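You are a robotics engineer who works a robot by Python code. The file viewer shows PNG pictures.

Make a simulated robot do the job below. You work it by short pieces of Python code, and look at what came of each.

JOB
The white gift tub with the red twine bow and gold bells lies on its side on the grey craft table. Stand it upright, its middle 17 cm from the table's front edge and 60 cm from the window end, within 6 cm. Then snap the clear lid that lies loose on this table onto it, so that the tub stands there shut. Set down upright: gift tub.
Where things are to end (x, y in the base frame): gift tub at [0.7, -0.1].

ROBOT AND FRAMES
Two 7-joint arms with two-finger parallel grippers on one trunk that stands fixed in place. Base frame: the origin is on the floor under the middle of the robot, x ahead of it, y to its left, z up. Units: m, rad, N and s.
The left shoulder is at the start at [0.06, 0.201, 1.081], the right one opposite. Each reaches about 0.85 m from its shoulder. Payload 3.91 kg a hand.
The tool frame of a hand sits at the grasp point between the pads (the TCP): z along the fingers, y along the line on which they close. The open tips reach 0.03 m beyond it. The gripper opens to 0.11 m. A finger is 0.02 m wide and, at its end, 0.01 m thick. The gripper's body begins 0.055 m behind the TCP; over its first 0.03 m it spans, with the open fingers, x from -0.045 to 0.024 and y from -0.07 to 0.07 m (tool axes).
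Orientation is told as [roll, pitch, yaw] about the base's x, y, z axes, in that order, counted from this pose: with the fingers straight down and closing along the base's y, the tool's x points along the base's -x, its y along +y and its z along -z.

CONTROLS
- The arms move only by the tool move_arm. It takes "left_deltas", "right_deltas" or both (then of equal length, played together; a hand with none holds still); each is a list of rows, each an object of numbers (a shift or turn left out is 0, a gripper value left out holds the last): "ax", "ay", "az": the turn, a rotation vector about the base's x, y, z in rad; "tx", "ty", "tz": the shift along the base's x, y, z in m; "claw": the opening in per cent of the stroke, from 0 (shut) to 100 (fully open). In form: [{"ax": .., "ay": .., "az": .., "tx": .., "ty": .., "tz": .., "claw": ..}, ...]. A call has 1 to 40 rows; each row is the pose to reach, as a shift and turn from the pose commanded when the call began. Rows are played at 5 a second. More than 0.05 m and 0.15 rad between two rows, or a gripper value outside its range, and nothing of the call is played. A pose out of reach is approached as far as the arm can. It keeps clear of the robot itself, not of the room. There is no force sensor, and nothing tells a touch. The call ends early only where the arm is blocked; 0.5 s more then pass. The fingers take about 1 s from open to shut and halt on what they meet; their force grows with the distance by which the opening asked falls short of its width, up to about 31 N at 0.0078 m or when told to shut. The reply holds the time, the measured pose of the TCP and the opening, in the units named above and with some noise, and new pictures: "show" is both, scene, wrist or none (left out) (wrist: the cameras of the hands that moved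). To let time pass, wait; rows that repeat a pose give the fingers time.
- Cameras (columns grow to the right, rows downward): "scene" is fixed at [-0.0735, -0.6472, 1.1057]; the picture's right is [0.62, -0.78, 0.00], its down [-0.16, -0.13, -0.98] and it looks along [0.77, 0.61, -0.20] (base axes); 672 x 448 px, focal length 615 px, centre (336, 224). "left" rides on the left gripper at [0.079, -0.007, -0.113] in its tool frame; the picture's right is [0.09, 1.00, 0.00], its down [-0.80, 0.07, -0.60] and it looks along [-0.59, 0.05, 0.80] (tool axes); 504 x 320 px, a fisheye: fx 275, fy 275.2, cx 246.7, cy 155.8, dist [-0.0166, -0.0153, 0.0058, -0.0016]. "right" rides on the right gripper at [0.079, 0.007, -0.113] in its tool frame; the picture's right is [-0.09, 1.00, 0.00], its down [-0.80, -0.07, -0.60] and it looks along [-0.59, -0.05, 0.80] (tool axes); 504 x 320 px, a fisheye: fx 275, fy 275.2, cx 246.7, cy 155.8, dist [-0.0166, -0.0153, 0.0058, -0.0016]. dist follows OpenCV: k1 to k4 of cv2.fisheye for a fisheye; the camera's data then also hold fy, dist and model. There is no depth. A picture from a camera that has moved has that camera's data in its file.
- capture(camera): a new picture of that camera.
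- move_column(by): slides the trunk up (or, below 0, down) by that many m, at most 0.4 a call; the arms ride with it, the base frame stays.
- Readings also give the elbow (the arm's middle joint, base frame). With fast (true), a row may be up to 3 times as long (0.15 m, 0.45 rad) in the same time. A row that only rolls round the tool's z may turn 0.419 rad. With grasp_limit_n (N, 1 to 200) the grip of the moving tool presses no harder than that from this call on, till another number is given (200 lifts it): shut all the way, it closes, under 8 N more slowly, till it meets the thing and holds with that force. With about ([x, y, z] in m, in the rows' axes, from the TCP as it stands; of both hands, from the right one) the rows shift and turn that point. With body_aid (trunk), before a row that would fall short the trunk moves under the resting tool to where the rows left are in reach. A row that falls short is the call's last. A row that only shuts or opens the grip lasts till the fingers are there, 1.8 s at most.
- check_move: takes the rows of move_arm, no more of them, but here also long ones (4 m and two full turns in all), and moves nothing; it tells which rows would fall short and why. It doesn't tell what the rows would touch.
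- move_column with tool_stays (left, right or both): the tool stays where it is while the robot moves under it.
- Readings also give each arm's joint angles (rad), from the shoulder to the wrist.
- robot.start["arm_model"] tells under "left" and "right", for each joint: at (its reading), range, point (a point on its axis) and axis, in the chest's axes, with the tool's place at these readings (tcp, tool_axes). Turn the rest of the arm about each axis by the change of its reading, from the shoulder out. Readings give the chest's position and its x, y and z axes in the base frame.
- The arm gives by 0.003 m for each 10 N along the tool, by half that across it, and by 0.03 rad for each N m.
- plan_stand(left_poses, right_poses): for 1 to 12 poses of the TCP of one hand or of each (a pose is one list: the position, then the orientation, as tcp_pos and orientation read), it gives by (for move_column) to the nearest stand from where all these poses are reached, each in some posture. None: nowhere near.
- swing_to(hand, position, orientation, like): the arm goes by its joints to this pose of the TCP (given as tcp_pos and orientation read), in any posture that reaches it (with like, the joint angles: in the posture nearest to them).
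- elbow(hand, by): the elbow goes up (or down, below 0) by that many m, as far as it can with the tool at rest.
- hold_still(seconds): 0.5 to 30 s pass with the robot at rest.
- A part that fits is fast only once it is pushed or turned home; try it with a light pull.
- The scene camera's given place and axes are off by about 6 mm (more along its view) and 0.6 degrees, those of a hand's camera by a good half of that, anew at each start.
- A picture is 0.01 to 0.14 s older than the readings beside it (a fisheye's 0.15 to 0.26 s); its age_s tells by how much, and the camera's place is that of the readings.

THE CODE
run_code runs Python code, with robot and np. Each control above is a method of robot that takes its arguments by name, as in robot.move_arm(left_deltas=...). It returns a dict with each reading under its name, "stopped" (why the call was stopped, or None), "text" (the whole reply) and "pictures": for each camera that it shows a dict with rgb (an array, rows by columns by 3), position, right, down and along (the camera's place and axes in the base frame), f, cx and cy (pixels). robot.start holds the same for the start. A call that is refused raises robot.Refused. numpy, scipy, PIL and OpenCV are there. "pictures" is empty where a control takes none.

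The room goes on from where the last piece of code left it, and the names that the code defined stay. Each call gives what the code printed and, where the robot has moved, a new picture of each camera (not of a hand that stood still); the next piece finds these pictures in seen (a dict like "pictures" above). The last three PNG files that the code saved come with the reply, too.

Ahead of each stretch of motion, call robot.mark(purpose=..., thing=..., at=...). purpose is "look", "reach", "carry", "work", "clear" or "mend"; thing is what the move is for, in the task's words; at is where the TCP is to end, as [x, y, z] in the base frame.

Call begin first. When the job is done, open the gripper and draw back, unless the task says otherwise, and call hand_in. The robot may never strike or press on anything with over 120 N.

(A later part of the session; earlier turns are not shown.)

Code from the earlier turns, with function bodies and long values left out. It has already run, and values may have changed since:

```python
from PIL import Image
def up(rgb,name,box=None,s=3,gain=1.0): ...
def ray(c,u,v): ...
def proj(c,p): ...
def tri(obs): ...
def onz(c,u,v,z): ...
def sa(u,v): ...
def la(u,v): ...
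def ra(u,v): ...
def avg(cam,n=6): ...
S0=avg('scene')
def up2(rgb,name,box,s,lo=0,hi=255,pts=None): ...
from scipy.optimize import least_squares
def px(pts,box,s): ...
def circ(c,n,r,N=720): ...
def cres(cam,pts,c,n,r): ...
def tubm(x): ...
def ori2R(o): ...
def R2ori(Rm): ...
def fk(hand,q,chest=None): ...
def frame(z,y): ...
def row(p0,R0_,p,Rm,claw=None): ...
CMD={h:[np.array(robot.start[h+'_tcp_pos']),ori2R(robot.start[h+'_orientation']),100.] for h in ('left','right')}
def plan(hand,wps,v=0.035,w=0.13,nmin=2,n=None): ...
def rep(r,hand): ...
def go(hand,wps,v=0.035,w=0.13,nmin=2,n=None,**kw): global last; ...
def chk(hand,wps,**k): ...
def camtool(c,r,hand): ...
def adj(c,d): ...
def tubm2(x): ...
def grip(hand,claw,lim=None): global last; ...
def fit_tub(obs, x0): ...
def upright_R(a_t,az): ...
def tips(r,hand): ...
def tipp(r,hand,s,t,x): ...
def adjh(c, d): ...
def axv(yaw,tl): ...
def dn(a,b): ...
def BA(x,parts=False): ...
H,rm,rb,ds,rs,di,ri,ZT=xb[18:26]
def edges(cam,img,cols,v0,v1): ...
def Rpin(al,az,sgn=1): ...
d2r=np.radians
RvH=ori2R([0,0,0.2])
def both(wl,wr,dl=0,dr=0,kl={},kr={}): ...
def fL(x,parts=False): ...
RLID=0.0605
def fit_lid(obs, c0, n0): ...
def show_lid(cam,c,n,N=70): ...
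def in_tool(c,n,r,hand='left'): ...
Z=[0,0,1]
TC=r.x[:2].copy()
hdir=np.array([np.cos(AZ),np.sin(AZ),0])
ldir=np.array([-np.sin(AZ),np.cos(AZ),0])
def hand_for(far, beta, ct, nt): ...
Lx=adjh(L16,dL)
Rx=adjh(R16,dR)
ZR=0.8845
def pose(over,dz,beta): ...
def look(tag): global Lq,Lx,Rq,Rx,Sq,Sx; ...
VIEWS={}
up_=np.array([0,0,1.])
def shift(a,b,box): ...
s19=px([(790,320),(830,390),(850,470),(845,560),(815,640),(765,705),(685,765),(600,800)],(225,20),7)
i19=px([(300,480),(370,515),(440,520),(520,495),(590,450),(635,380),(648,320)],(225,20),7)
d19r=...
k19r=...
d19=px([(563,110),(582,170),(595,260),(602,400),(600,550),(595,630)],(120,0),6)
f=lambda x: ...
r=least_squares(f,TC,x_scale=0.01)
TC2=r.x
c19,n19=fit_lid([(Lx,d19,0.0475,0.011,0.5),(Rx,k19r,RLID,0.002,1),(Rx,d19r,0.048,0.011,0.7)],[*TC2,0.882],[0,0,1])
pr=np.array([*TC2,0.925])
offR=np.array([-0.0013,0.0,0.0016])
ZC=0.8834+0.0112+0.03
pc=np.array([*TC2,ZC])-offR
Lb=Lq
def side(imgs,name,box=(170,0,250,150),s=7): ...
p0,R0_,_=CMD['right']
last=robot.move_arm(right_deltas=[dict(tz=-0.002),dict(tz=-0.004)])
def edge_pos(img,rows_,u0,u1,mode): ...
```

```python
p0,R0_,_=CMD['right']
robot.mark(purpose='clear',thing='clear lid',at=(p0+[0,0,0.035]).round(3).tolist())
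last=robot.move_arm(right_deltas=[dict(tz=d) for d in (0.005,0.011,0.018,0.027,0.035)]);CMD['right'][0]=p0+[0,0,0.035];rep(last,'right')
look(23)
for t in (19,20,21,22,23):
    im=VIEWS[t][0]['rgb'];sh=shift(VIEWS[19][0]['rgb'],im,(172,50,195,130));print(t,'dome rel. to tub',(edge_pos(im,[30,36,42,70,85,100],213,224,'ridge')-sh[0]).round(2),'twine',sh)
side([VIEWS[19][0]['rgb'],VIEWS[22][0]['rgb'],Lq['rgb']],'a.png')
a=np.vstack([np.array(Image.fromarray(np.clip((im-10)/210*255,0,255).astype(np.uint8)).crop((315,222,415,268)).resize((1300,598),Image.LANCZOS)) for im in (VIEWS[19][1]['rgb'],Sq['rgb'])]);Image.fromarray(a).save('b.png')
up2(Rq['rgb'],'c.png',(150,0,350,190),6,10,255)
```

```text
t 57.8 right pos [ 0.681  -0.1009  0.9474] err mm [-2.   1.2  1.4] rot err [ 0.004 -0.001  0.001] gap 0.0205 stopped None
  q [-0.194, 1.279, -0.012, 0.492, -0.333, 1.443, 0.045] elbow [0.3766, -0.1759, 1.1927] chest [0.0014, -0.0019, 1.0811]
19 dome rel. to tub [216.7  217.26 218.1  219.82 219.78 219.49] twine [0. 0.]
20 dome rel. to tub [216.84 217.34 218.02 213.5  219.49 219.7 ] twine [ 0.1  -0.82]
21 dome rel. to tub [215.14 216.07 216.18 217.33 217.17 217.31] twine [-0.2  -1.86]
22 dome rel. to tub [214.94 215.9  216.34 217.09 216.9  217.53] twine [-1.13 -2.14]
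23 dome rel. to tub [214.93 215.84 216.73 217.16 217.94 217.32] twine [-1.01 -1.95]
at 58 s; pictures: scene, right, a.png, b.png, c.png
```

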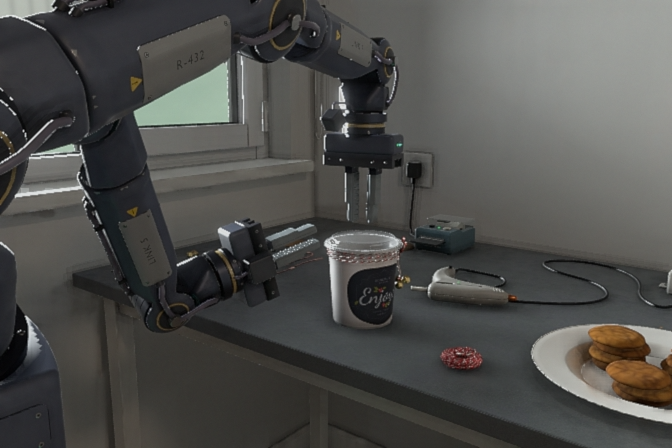

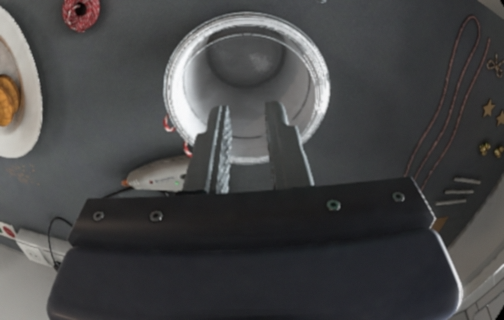

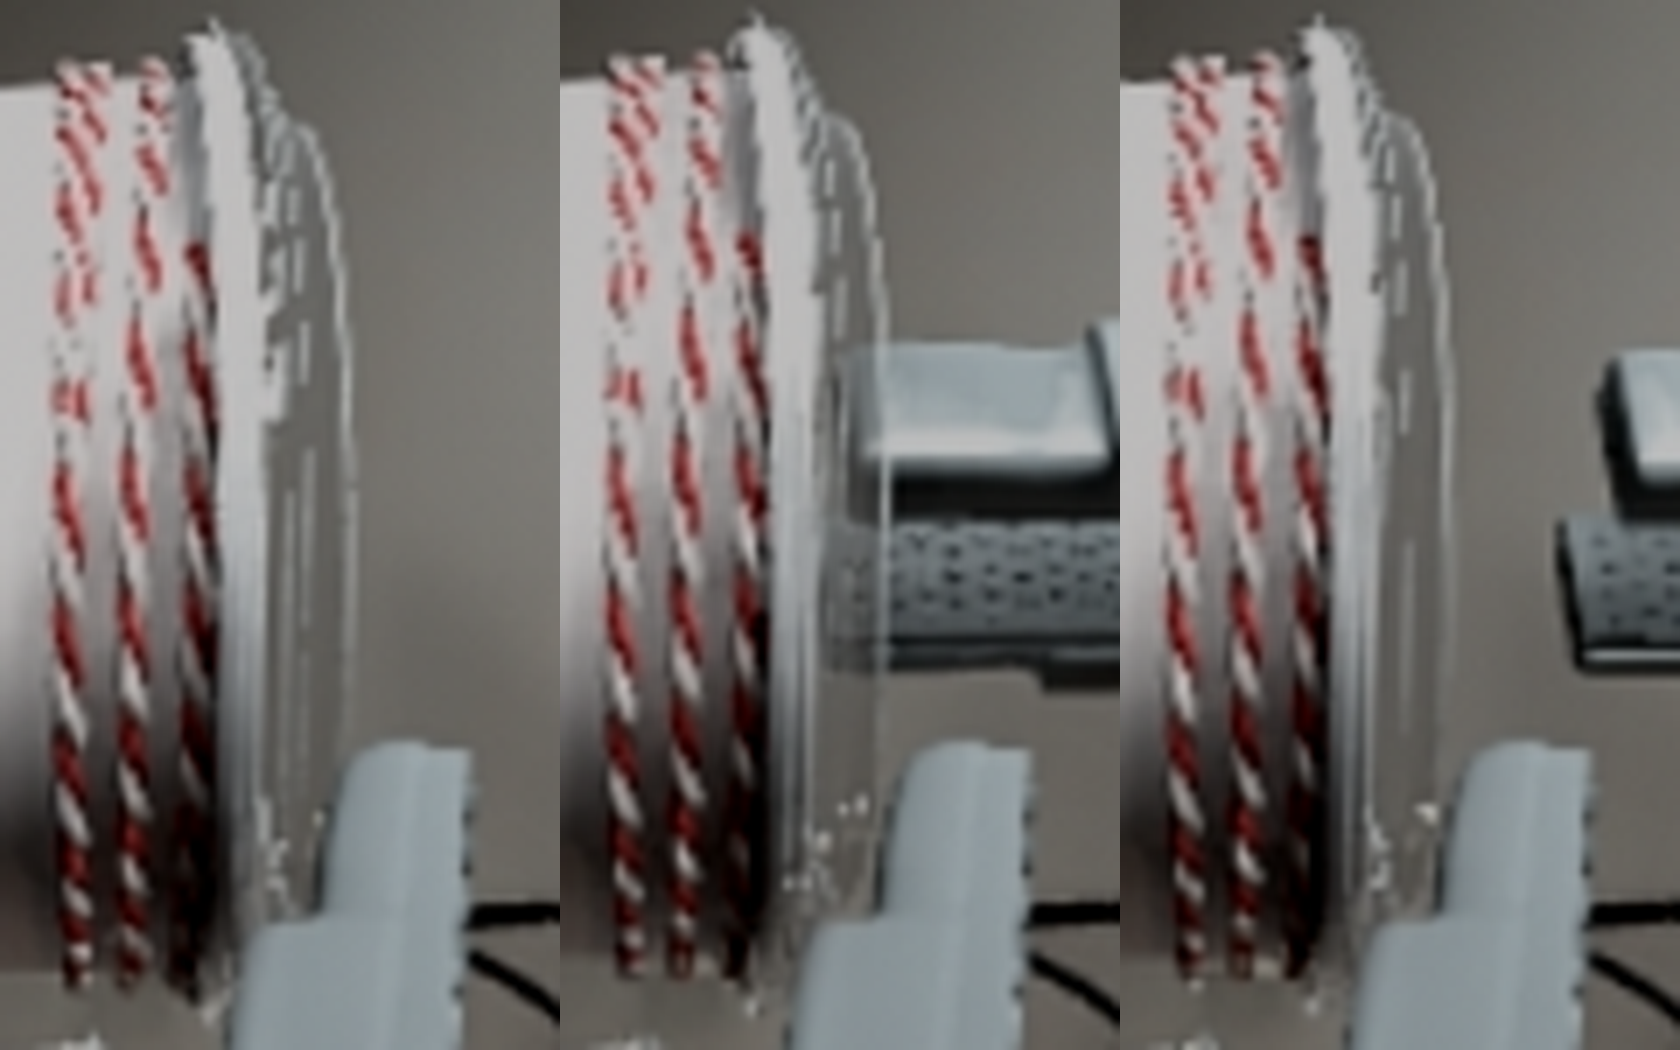

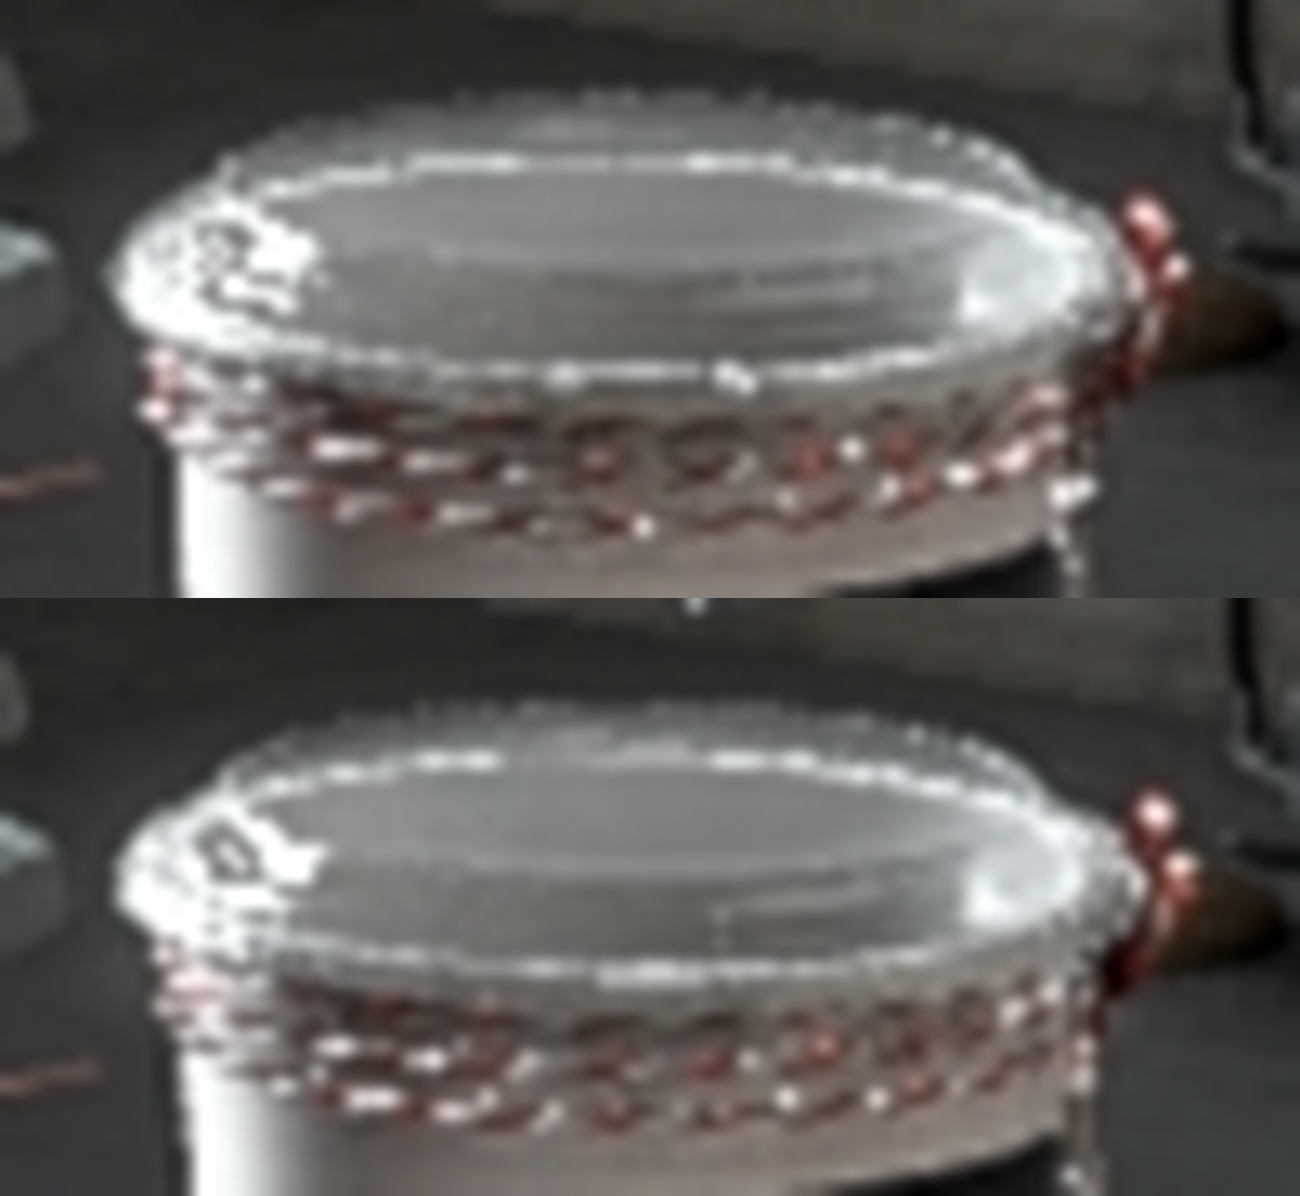

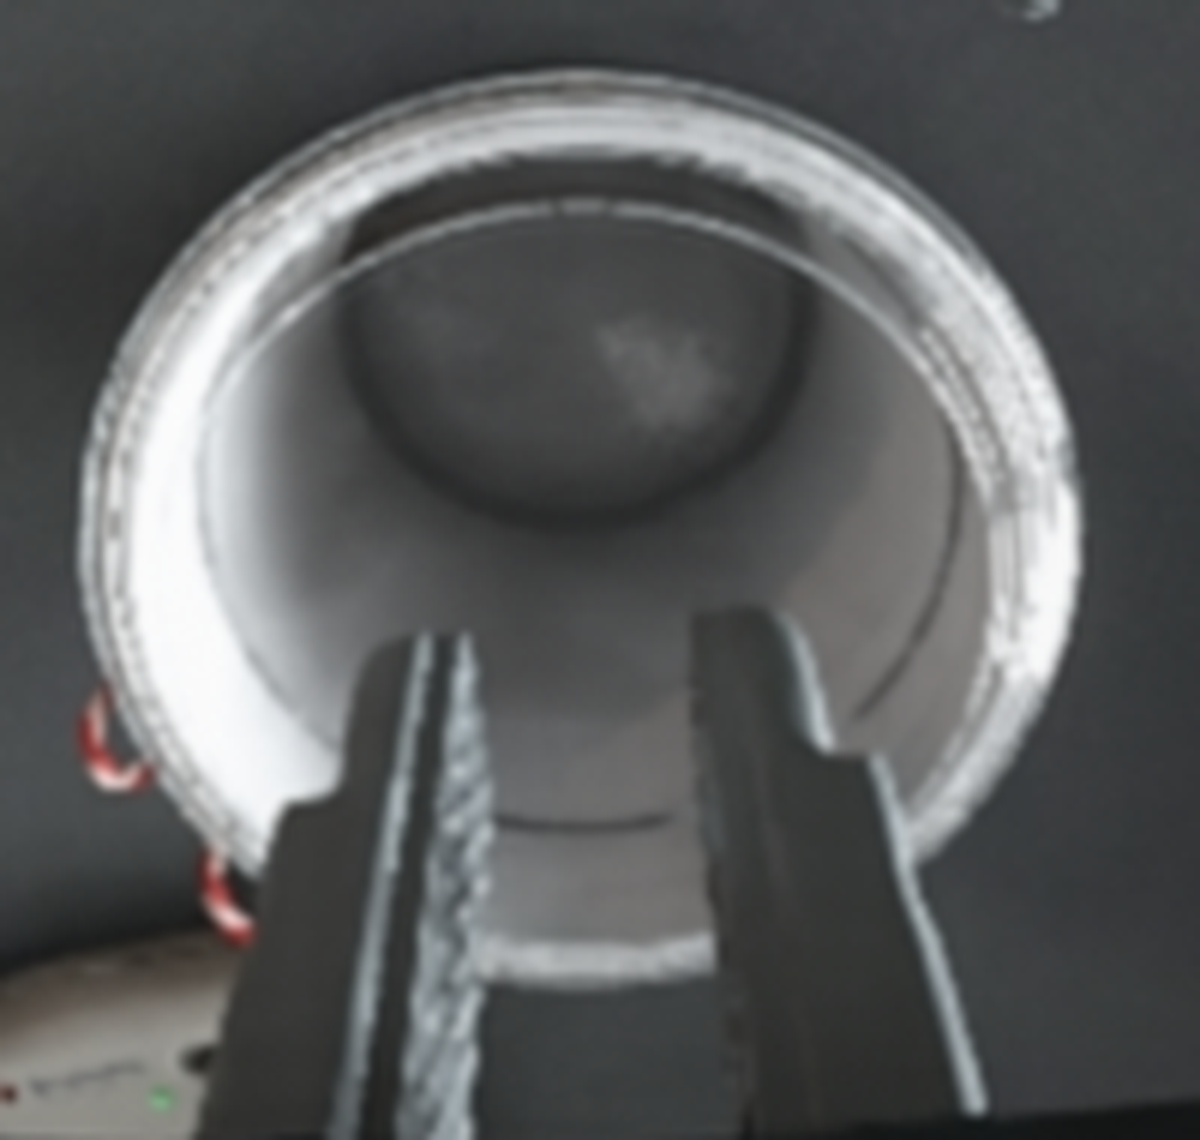

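```python
bx=(150,0)
k23=px([(82,550),(100,410),(160,290),(260,185),(400,103),(580,70),(740,97),(880,168),(990,275),(1060,410),(1080,540),(1060,660),(1000,775),(930,855),(580,988),(240,855),(140,745),(95,650)],bx,6)
d23=px([(203,450),(230,365),(300,295),(400,240),(500,212),(590,205),(700,220),(800,268),(890,340),(950,420)],bx,6)
s23=px([(500,820),(590,828),(665,818),(865,710),(920,630),(952,540),(956,470)],bx,6)
dl23=px([(1400-1120,120),(1425-1120,165),(1440-1120,250),(1450-1120,400),(1448-1120,560),(1443-1120,680)],(170,0),7)
c23,n23=fit_lid([(Lx,dl23,0.0475,0.011,0.5),(Rx,k23,RLID,0.002,1),(Rx,d23,0.048,0.011,0.7)],[*TC2,0.882],[0,0,1])
TC3=least_squares(lambda x:cres(Rx,s23,[x[0],x[1],0.8836-ds],Z,rs),TC2,x_scale=0.01).x
print(c23.round(4),n23.round(3),TC3.round(4))
g=last['left_finger_gap']/2;Rm_=ori2R(last['left_orientation']);pm_=np.array(last['left_tcp_pos'])
corner=pm_+Rm_@np.array([0,-g,0.03]);d=corner-c23;print('corner rel. to lid: r',-d@hdir,'lat',d@ldir,'z',d[2])
want=c23-hdir*0.058+[0,0,-0.002];mv=want-corner;print(mv)
up2(Lq['rgb'],'a.png',(170,0,270,170),7,30,255,show_lid(Lx,c23,n23)+[proj(Lx,np.array([corner+ldir*0.01,corner-ldir*0.01,want+ldir*0.01]))])
p0,R0_,_=CMD['left']
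print('body low',(p0+mv+R0_@np.array([0,-0.07,-0.085])),'wrist',(p0+mv+R0_@np.array([0,0,-0.205])))
```

```text
res 0.87
[ 0.6832 -0.103   0.8808] [ 0.005 -0.034  0.999] [ 0.6823 -0.1035]
corner rel. to lid: r 0.08405207586082125 lat 0.0006399998157242127 z 0.019234007026388444
[ 0.02426205 -0.00951174 -0.02123401]
body low [ 0.53890578 -0.04950604  0.78894664] wrist [ 0.4136517  -0.00354644  0.82766525]
at 58 s; pictures: a.png
```

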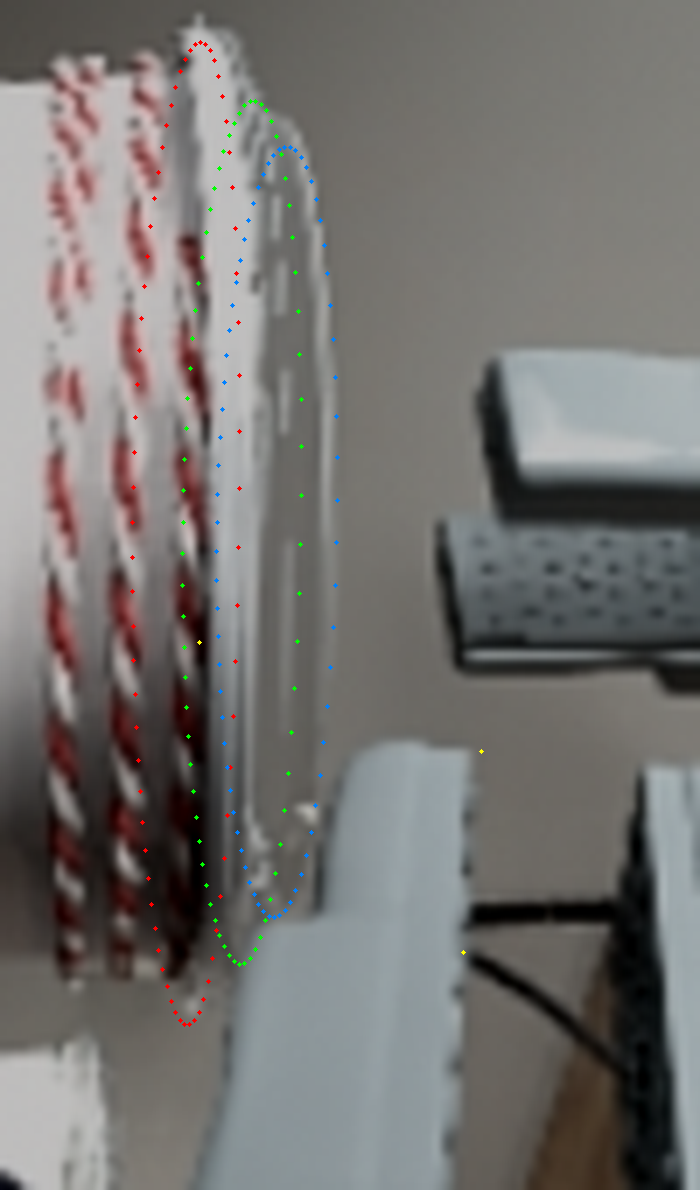

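```python
want=np.array([0.6826,-0.1032,0.8806])-hdir*0.0585;mv=want-corner
p0,R0_,_=CMD['left']
robot.mark(purpose='work',thing='clear lid',at=(pm_+mv+[0,0,0.004]).round(3).tolist())
go('left',[(p0+mv-hdir*0.010+[0,0,0.002],R0_),(p0+mv-hdir*0.004,R0_),(p0+mv,R0_)],v=0.007)
look(24)
up2(Lq['rgb'],'a.png',(190,0,290,200),6,30,255)
up2(Sq['rgb'],'b.png',(300,210,420,335),9,10,220)
print('scene upper',shift(VIEWS[23][1]['rgb'],Sq['rgb'],(345,260,396,280)),'scene lower',shift(VIEWS[23][1]['rgb'],Sq['rgb'],(330,300,400,332)),'right',shift(VIEWS[23][2]['rgb'],Rq['rgb'],(205,55,295,95)))
```

```text
7 rows
t 59.4 left pos [ 0.5996 -0.072   0.8779] err mm [ 0.2 -0.4 -1.4] rot err [ 0.003  0.002 -0.001] gap 0.0126 stopped None
  q [-0.911, 1.803, -0.745, 1.499, -2.538, 1.417, 1.948] elbow [0.2635, -0.0715, 1.0979] chest [0.0014, -0.0019, 1.0811]
scene upper [0.02 0.01] scene lower [-0.01  0.01] right [0.3  0.35]
at 59 s; pictures: scene, left, a.png, b.png
```

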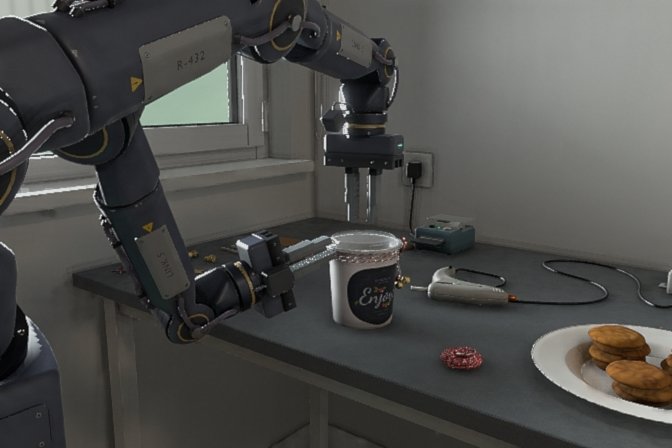

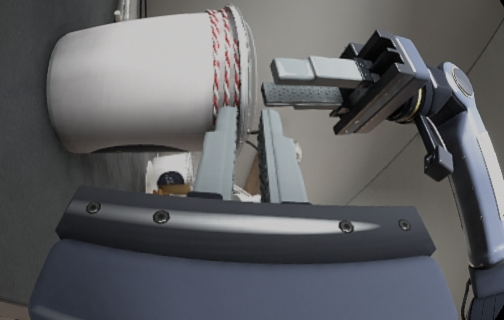

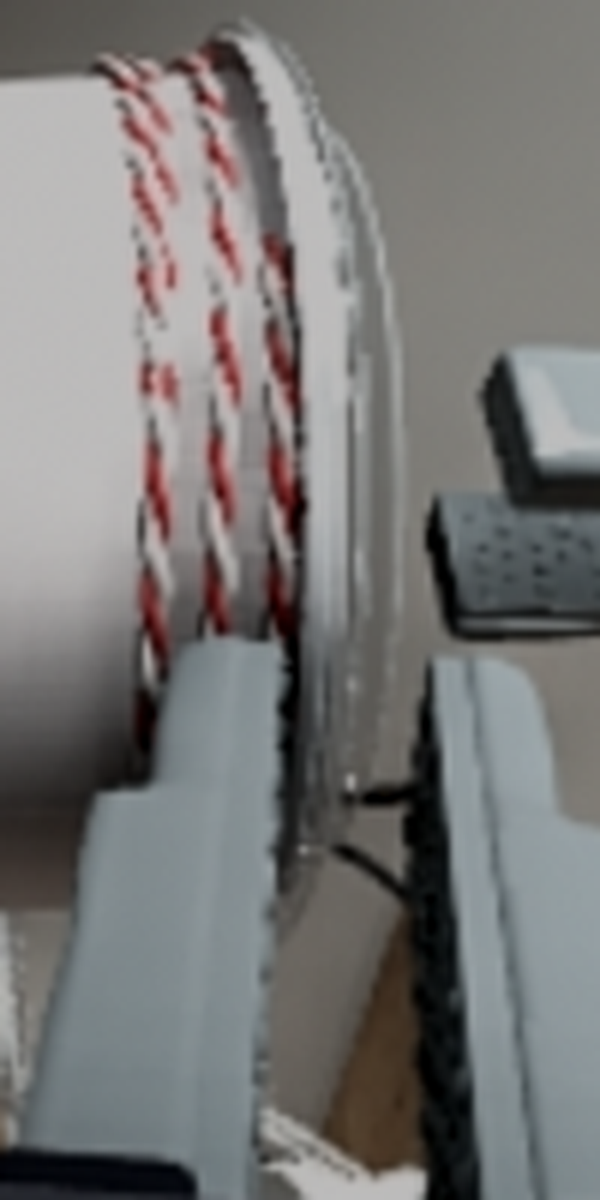

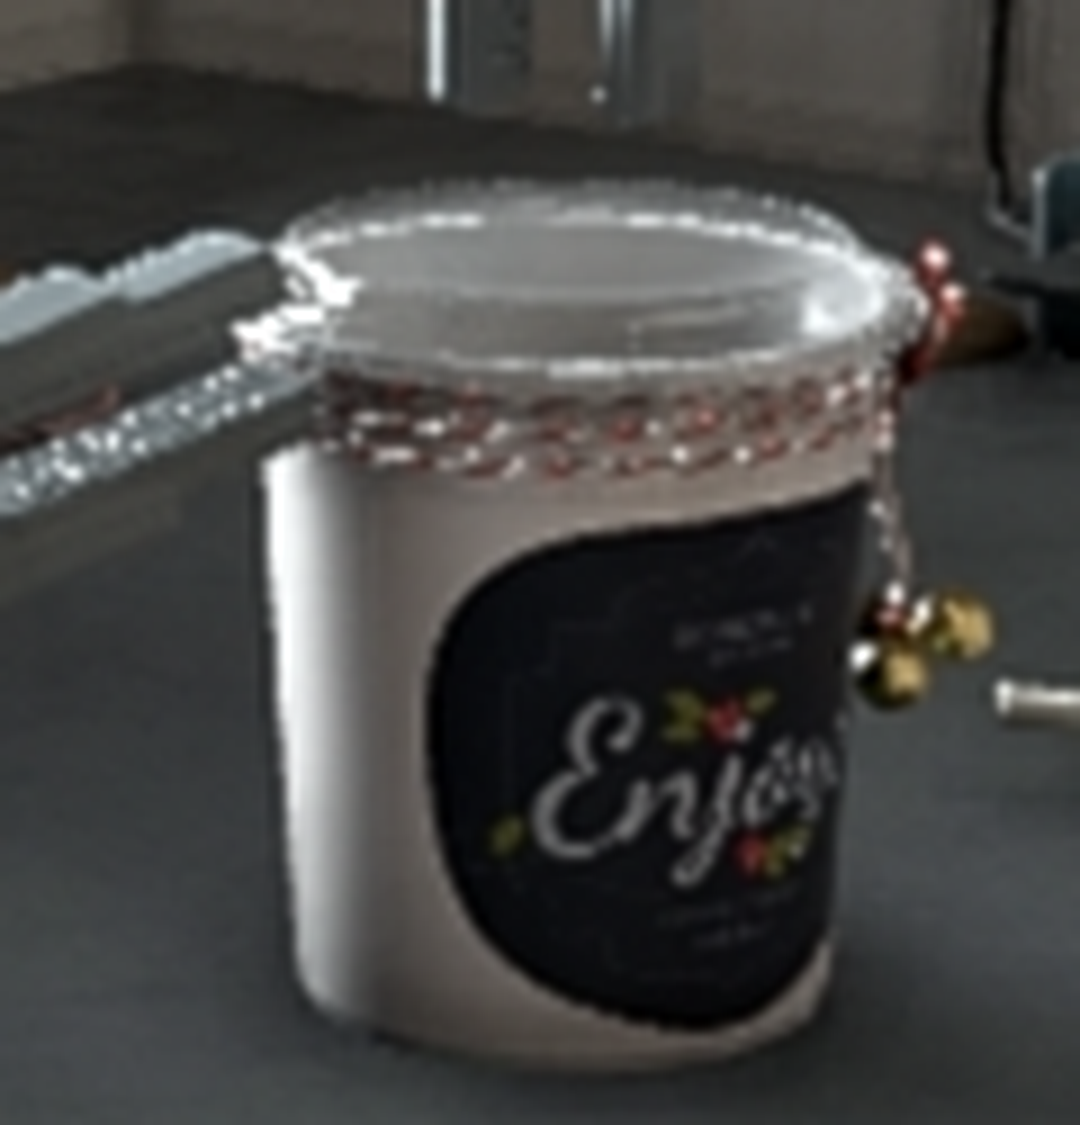

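```python
p0,R0_,_=CMD['left']
sq=((0.0,0.002),(0.0005,0.0035),(0.002,0.005),(0.0035,0.0065),(0.0045,0.0075))
last=robot.move_arm(left_deltas=[row(p0,R0_,p0+hdir*s+up_*dz,R0_) for s,dz in sq]);CMD['left'][0]=p0+hdir*sq[-1][0]+up_*sq[-1][1];rep(last,'left')
look(25)
side([VIEWS[24][0]['rgb'],Lq['rgb']],'a.png',(190,0,290,170),7)
a=np.hstack([np.array(Image.fromarray(np.clip((im-10)/210*255,0,255).astype(np.uint8)).crop((305,215,420,335)).resize((805,840),Image.LANCZOS)) for im in (VIEWS[24][1]['rgb'],Sq['rgb'])]);Image.fromarray(a).save('b.png')
print('scene upper',shift(VIEWS[24][1]['rgb'],Sq['rgb'],(345,260,396,280)),'scene lower',shift(VIEWS[24][1]['rgb'],Sq['rgb'],(330,300,400,332)),'lower left',shift(VIEWS[24][1]['rgb'],Sq['rgb'],(326,310,350,332)))
```

```text
t 60.8 left pos [ 0.6021 -0.0738  0.8876] err mm [-1.5 -0.7  0.8] rot err [ 0.002  0.001 -0.001] gap 0.0126 stopped None
  q [-0.915, 1.784, -0.752, 1.503, -2.548, 1.403, 1.948] elbow [0.2595, -0.07, 1.1032] chest [0.0014, -0.0019, 1.0811]
scene upper [ 1.04 -1.58] scene lower [ 0.78 -1.74] lower left [ 0.25 -2.12]
at 61 s; pictures: scene, left, a.png, b.png
```

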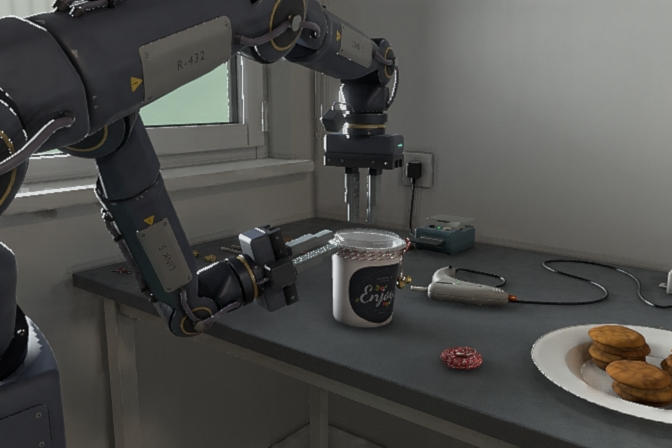

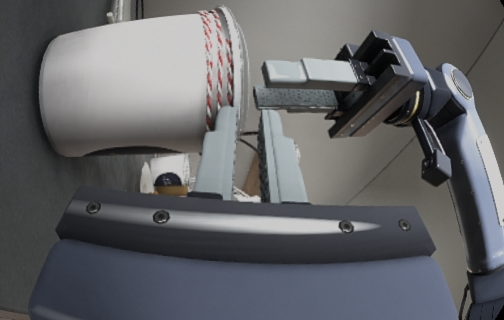

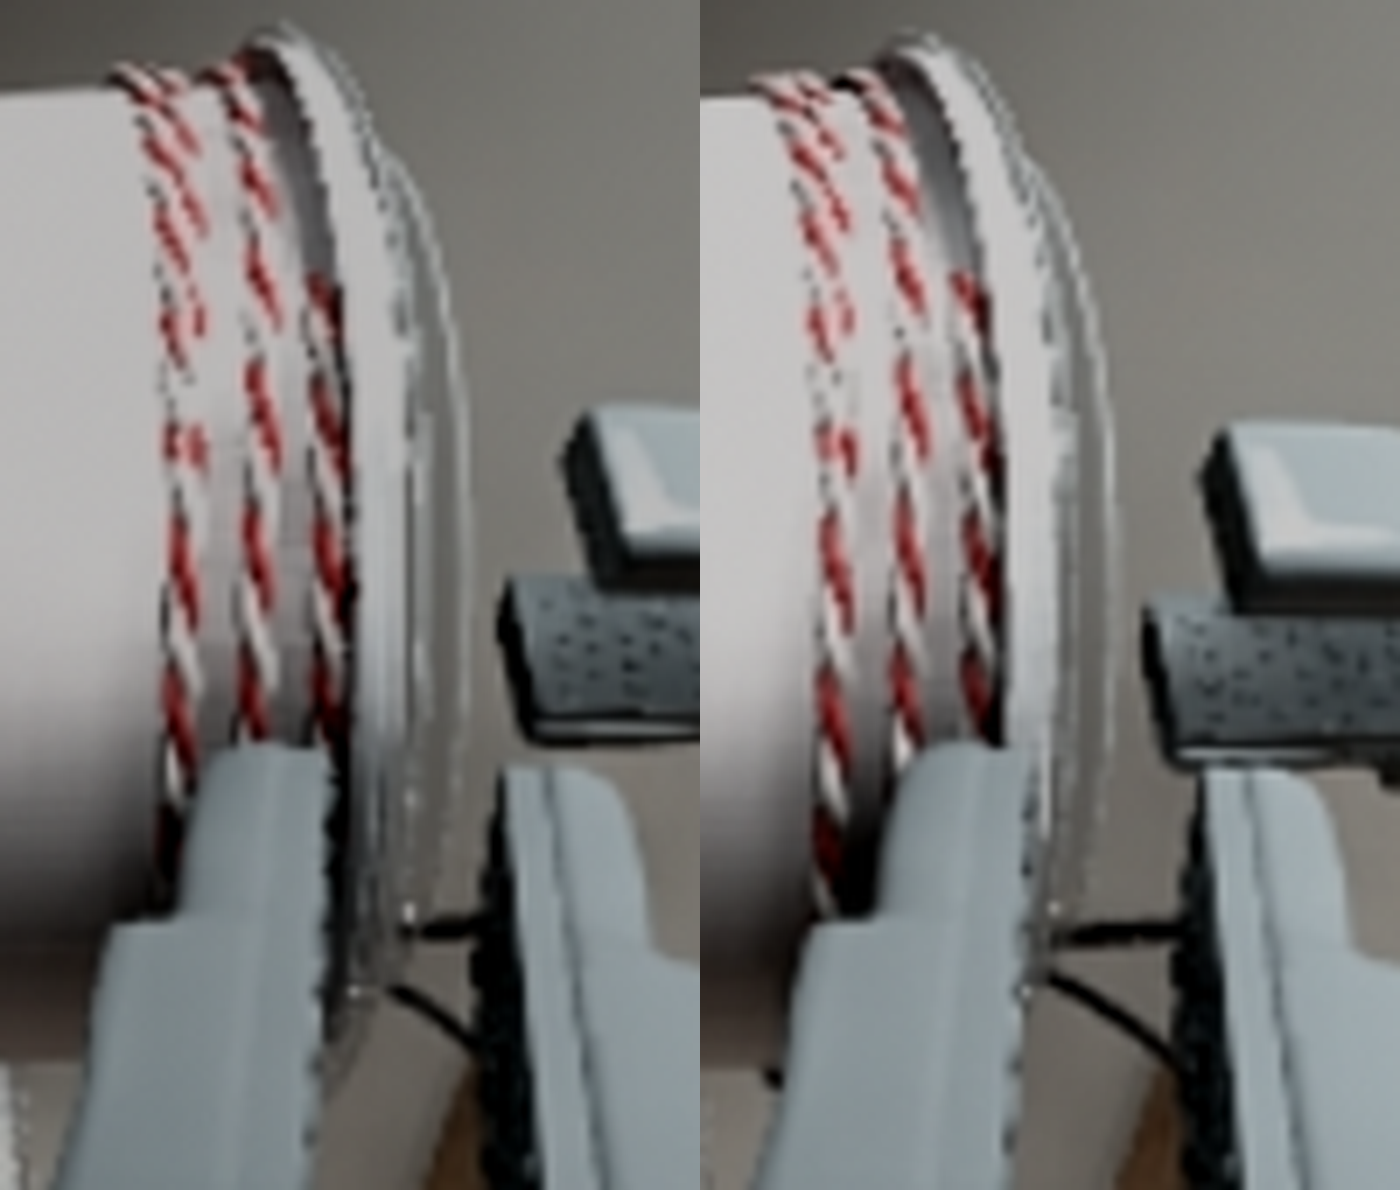

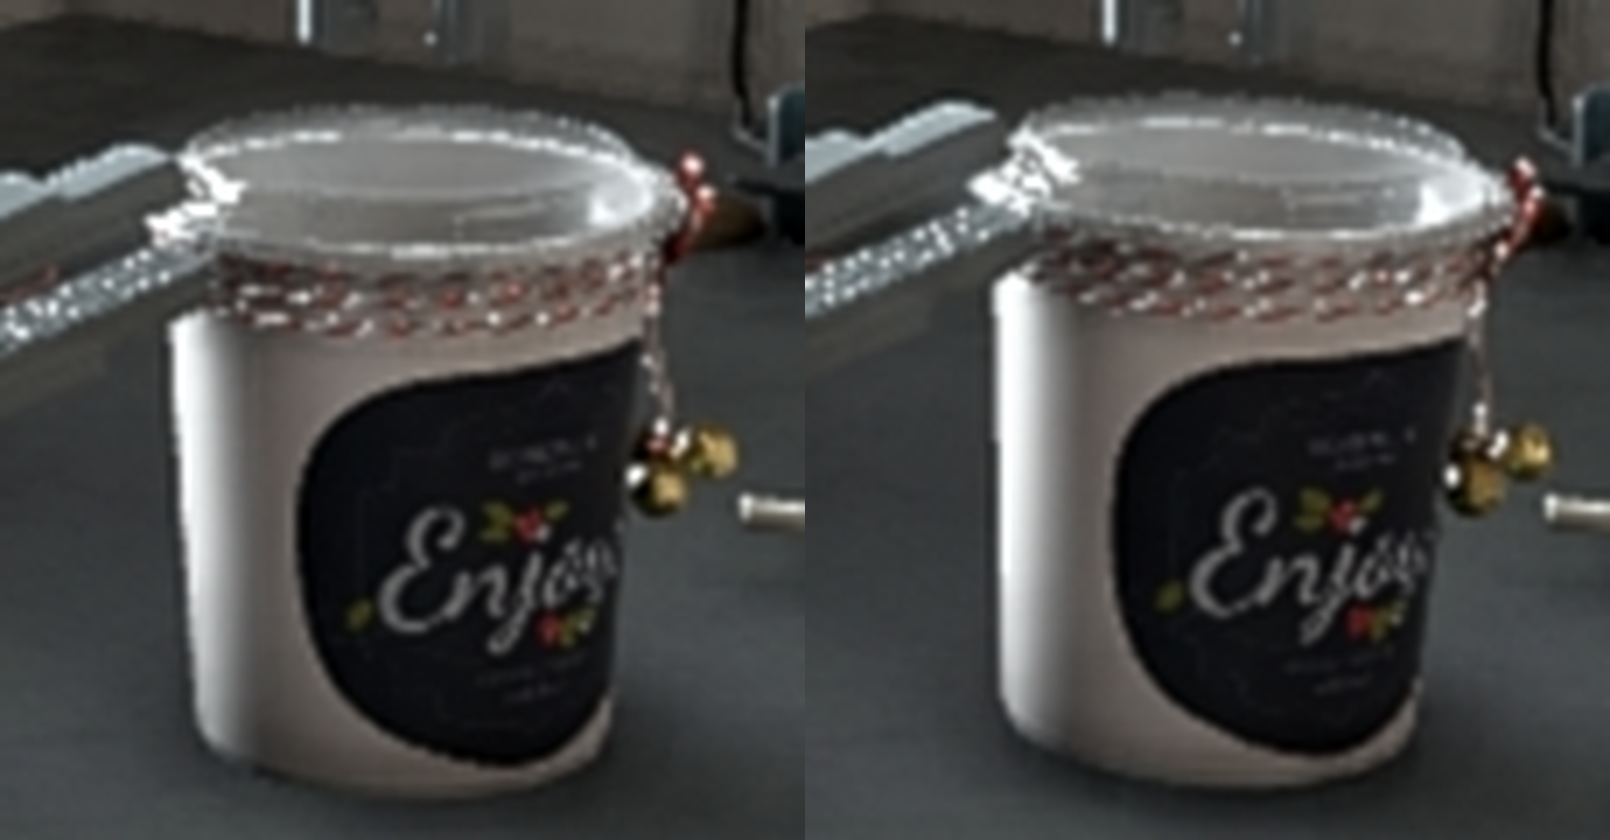

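```python
p0,R0_,_=CMD['left']
pb=p0-hdir*0.0045-up_*0.0075
pre=[row(p0,R0_,pb+hdir*s+up_*dz,R0_,11) for s,dz in ((0.0035,0.006),(0.002,0.004),(0.0005,0.0015),(-0.001,-0.001),(-0.006,-0.002))]
pl1=pb-hdir*0.006-up_*0.002
LE=np.array([0.48,0.03,0.93]);RE=np.array([0.56,-0.25,1.04])
CMD['left']=[pl1,R0_,11]
rl2,el=plan('left',[(pl1-hdir*0.04+up_*0.008,R0_,20),(LE,Rpin(d2r(5),d2r(-15)),100)],v=0.03)
CMD['left']=[p0,R0_,11]
for r_ in rl2:
    r_['tx']+=float((pl1-p0)[0]);r_['ty']+=float((pl1-p0)[1]);r_['tz']+=float((pl1-p0)[2])
rl=pre+rl2
pr0=CMD['right'][0]
rr,er=plan('right',[(pr0+[-0.02,-0.025,0.035],RvH,35),(RE,ori2R([0,0,0.1]),100)],v=0.024)
n=max(len(rl),len(rr));rl=rl+[rl[-1]]*(n-len(rl));rr=rr+[rr[-1]]*(n-len(rr))
ck=robot.check_move(left_deltas=rl,right_deltas=rr)['text'];print(n,ck)
if 'every row' in ck:
    robot.mark(purpose='clear',thing='gift tub',at=LE.tolist())
    last=robot.move_arm(left_deltas=rl,right_deltas=rr);CMD['left']=el;CMD['right']=er;rep(last,'left');rep(last,'right')
    look(26)
    print('scene upper',shift(VIEWS[23][1]['rgb'],Sq['rgb'],(345,260,396,280)),'scene lower',shift(VIEWS[23][1]['rgb'],Sq['rgb'],(330,300,400,332)))
    a=np.hstack([np.array(Image.fromarray(np.clip((im-10)/210*255,0,255).astype(np.uint8)).crop((305,215,420,335)).resize((805,840),Image.LANCZOS)) for im in (VIEWS[23][1]['rgb'],Sq['rgb'])]);Image.fromarray(a).save('a.png')
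    df=np.abs(Sq['rgb']-S0['rgb']*Sq['rgb'][340:,400:].mean()/S0['rgb'][340:,400:].mean()).max(2)
    Image.fromarray(np.clip(df*4,0,255).astype(np.uint8)).resize((1344,896)).save('b.png')
```

```text
13 every row is in reach
t 63.7 left pos [0.4798 0.0272 0.9314] err mm [-0.2 -2.8  1.4] rot err [ 0.004  0.001 -0.001] gap 0.1098 stopped None
  q [-1.061, 1.588, -0.703, 2.18, -2.567, 1.606, 2.136] elbow [0.2218, -0.0785, 1.1768] chest [0.0024, -0.002, 1.0809]
t 63.7 right pos [ 0.5577 -0.2498  1.0435] err mm [-2.3  0.2  3.5] rot err [-0.002  0.002 -0.002] gap 0.1087 stopped None
  q [-0.065, 0.634, -0.061, 1.26, -0.332, 1.269, 0.021] elbow [0.2611, -0.2828, 1.3412] chest [0.0024, -0.002, 1.0809]
scene upper [ 2.51 -0.45] scene lower [ 2.83 -0.7 ]
at 64 s; pictures: scene, right, left, a.png, b.png
```

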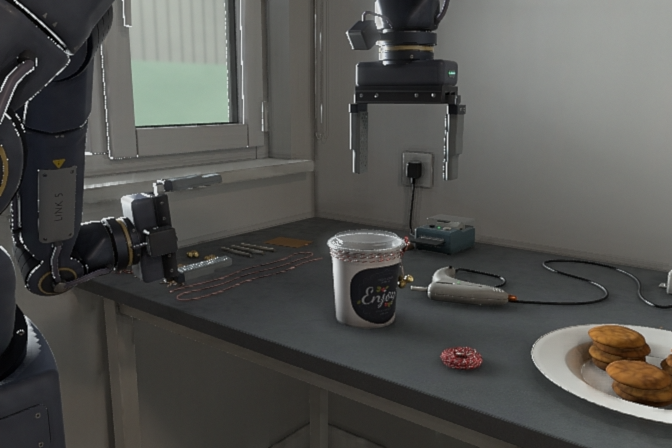

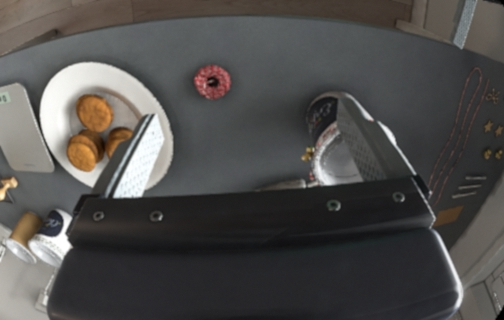

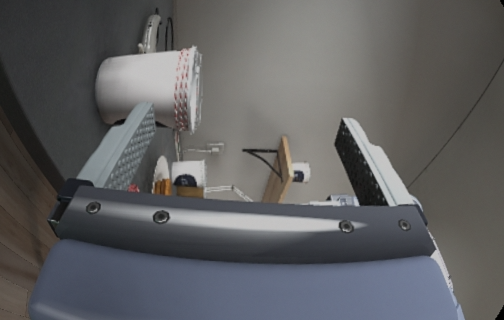

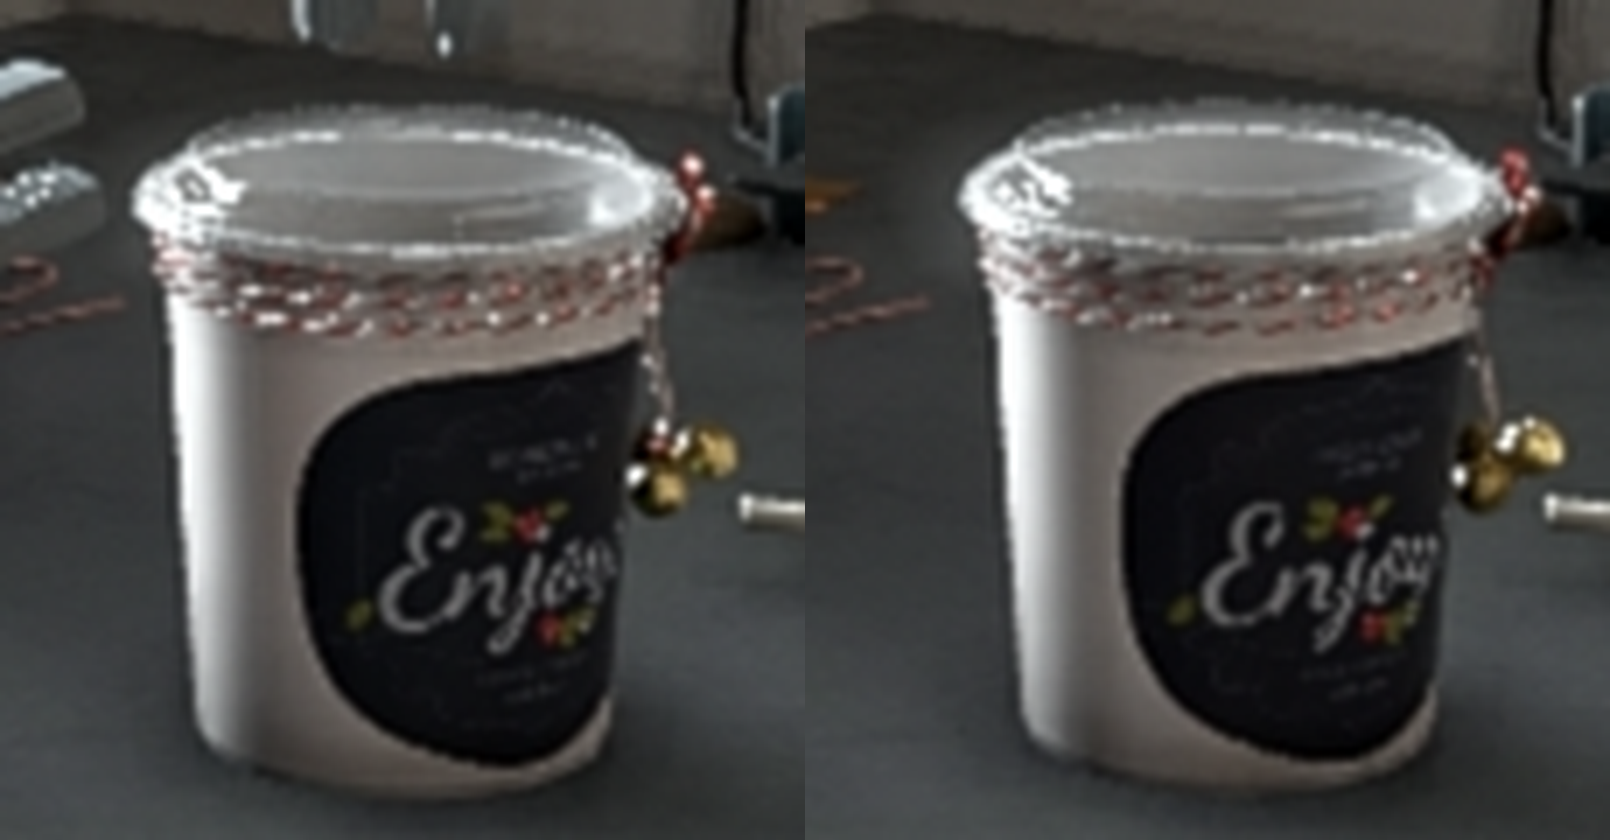

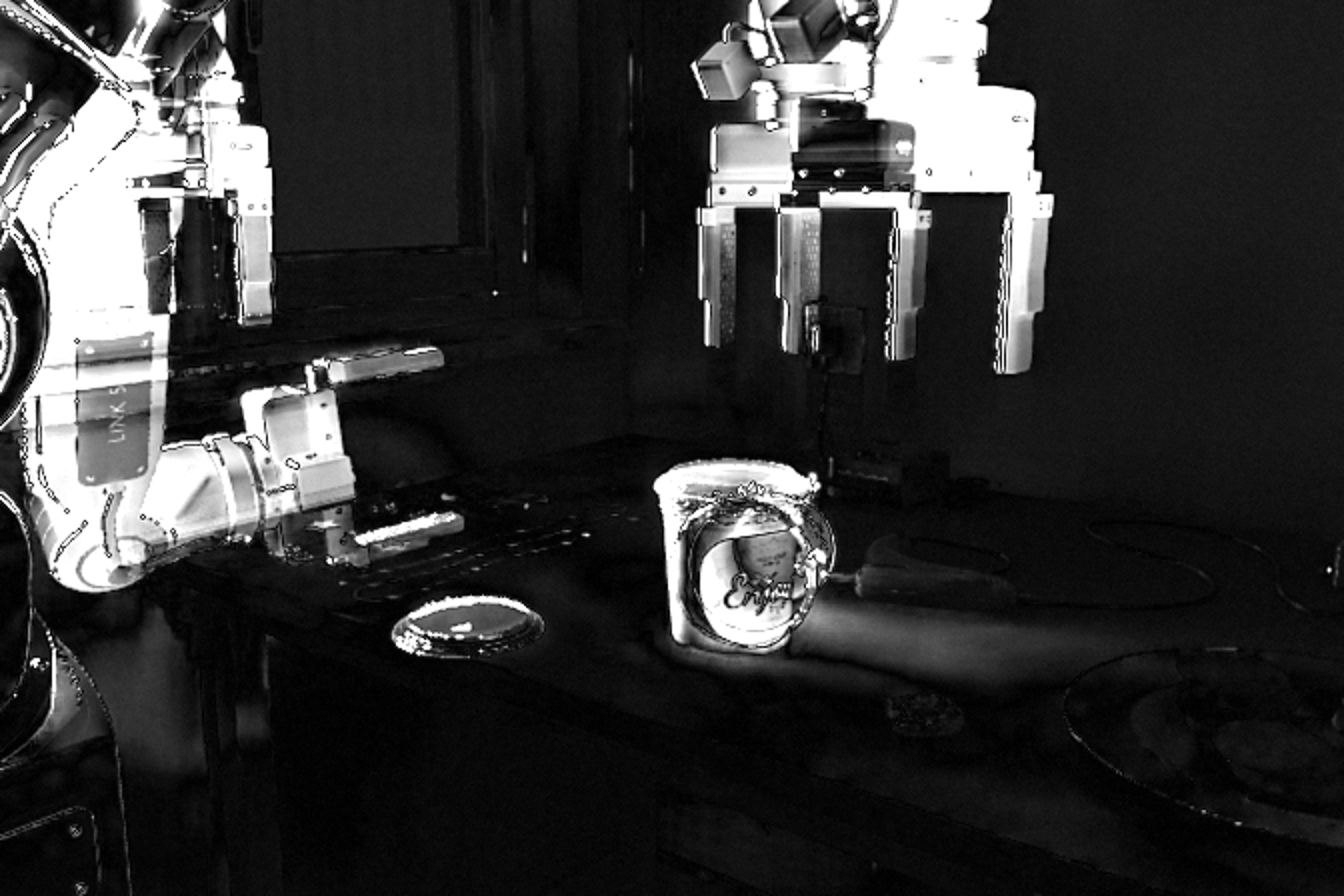

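Request:
hand_in()

```text
Handed in.
```

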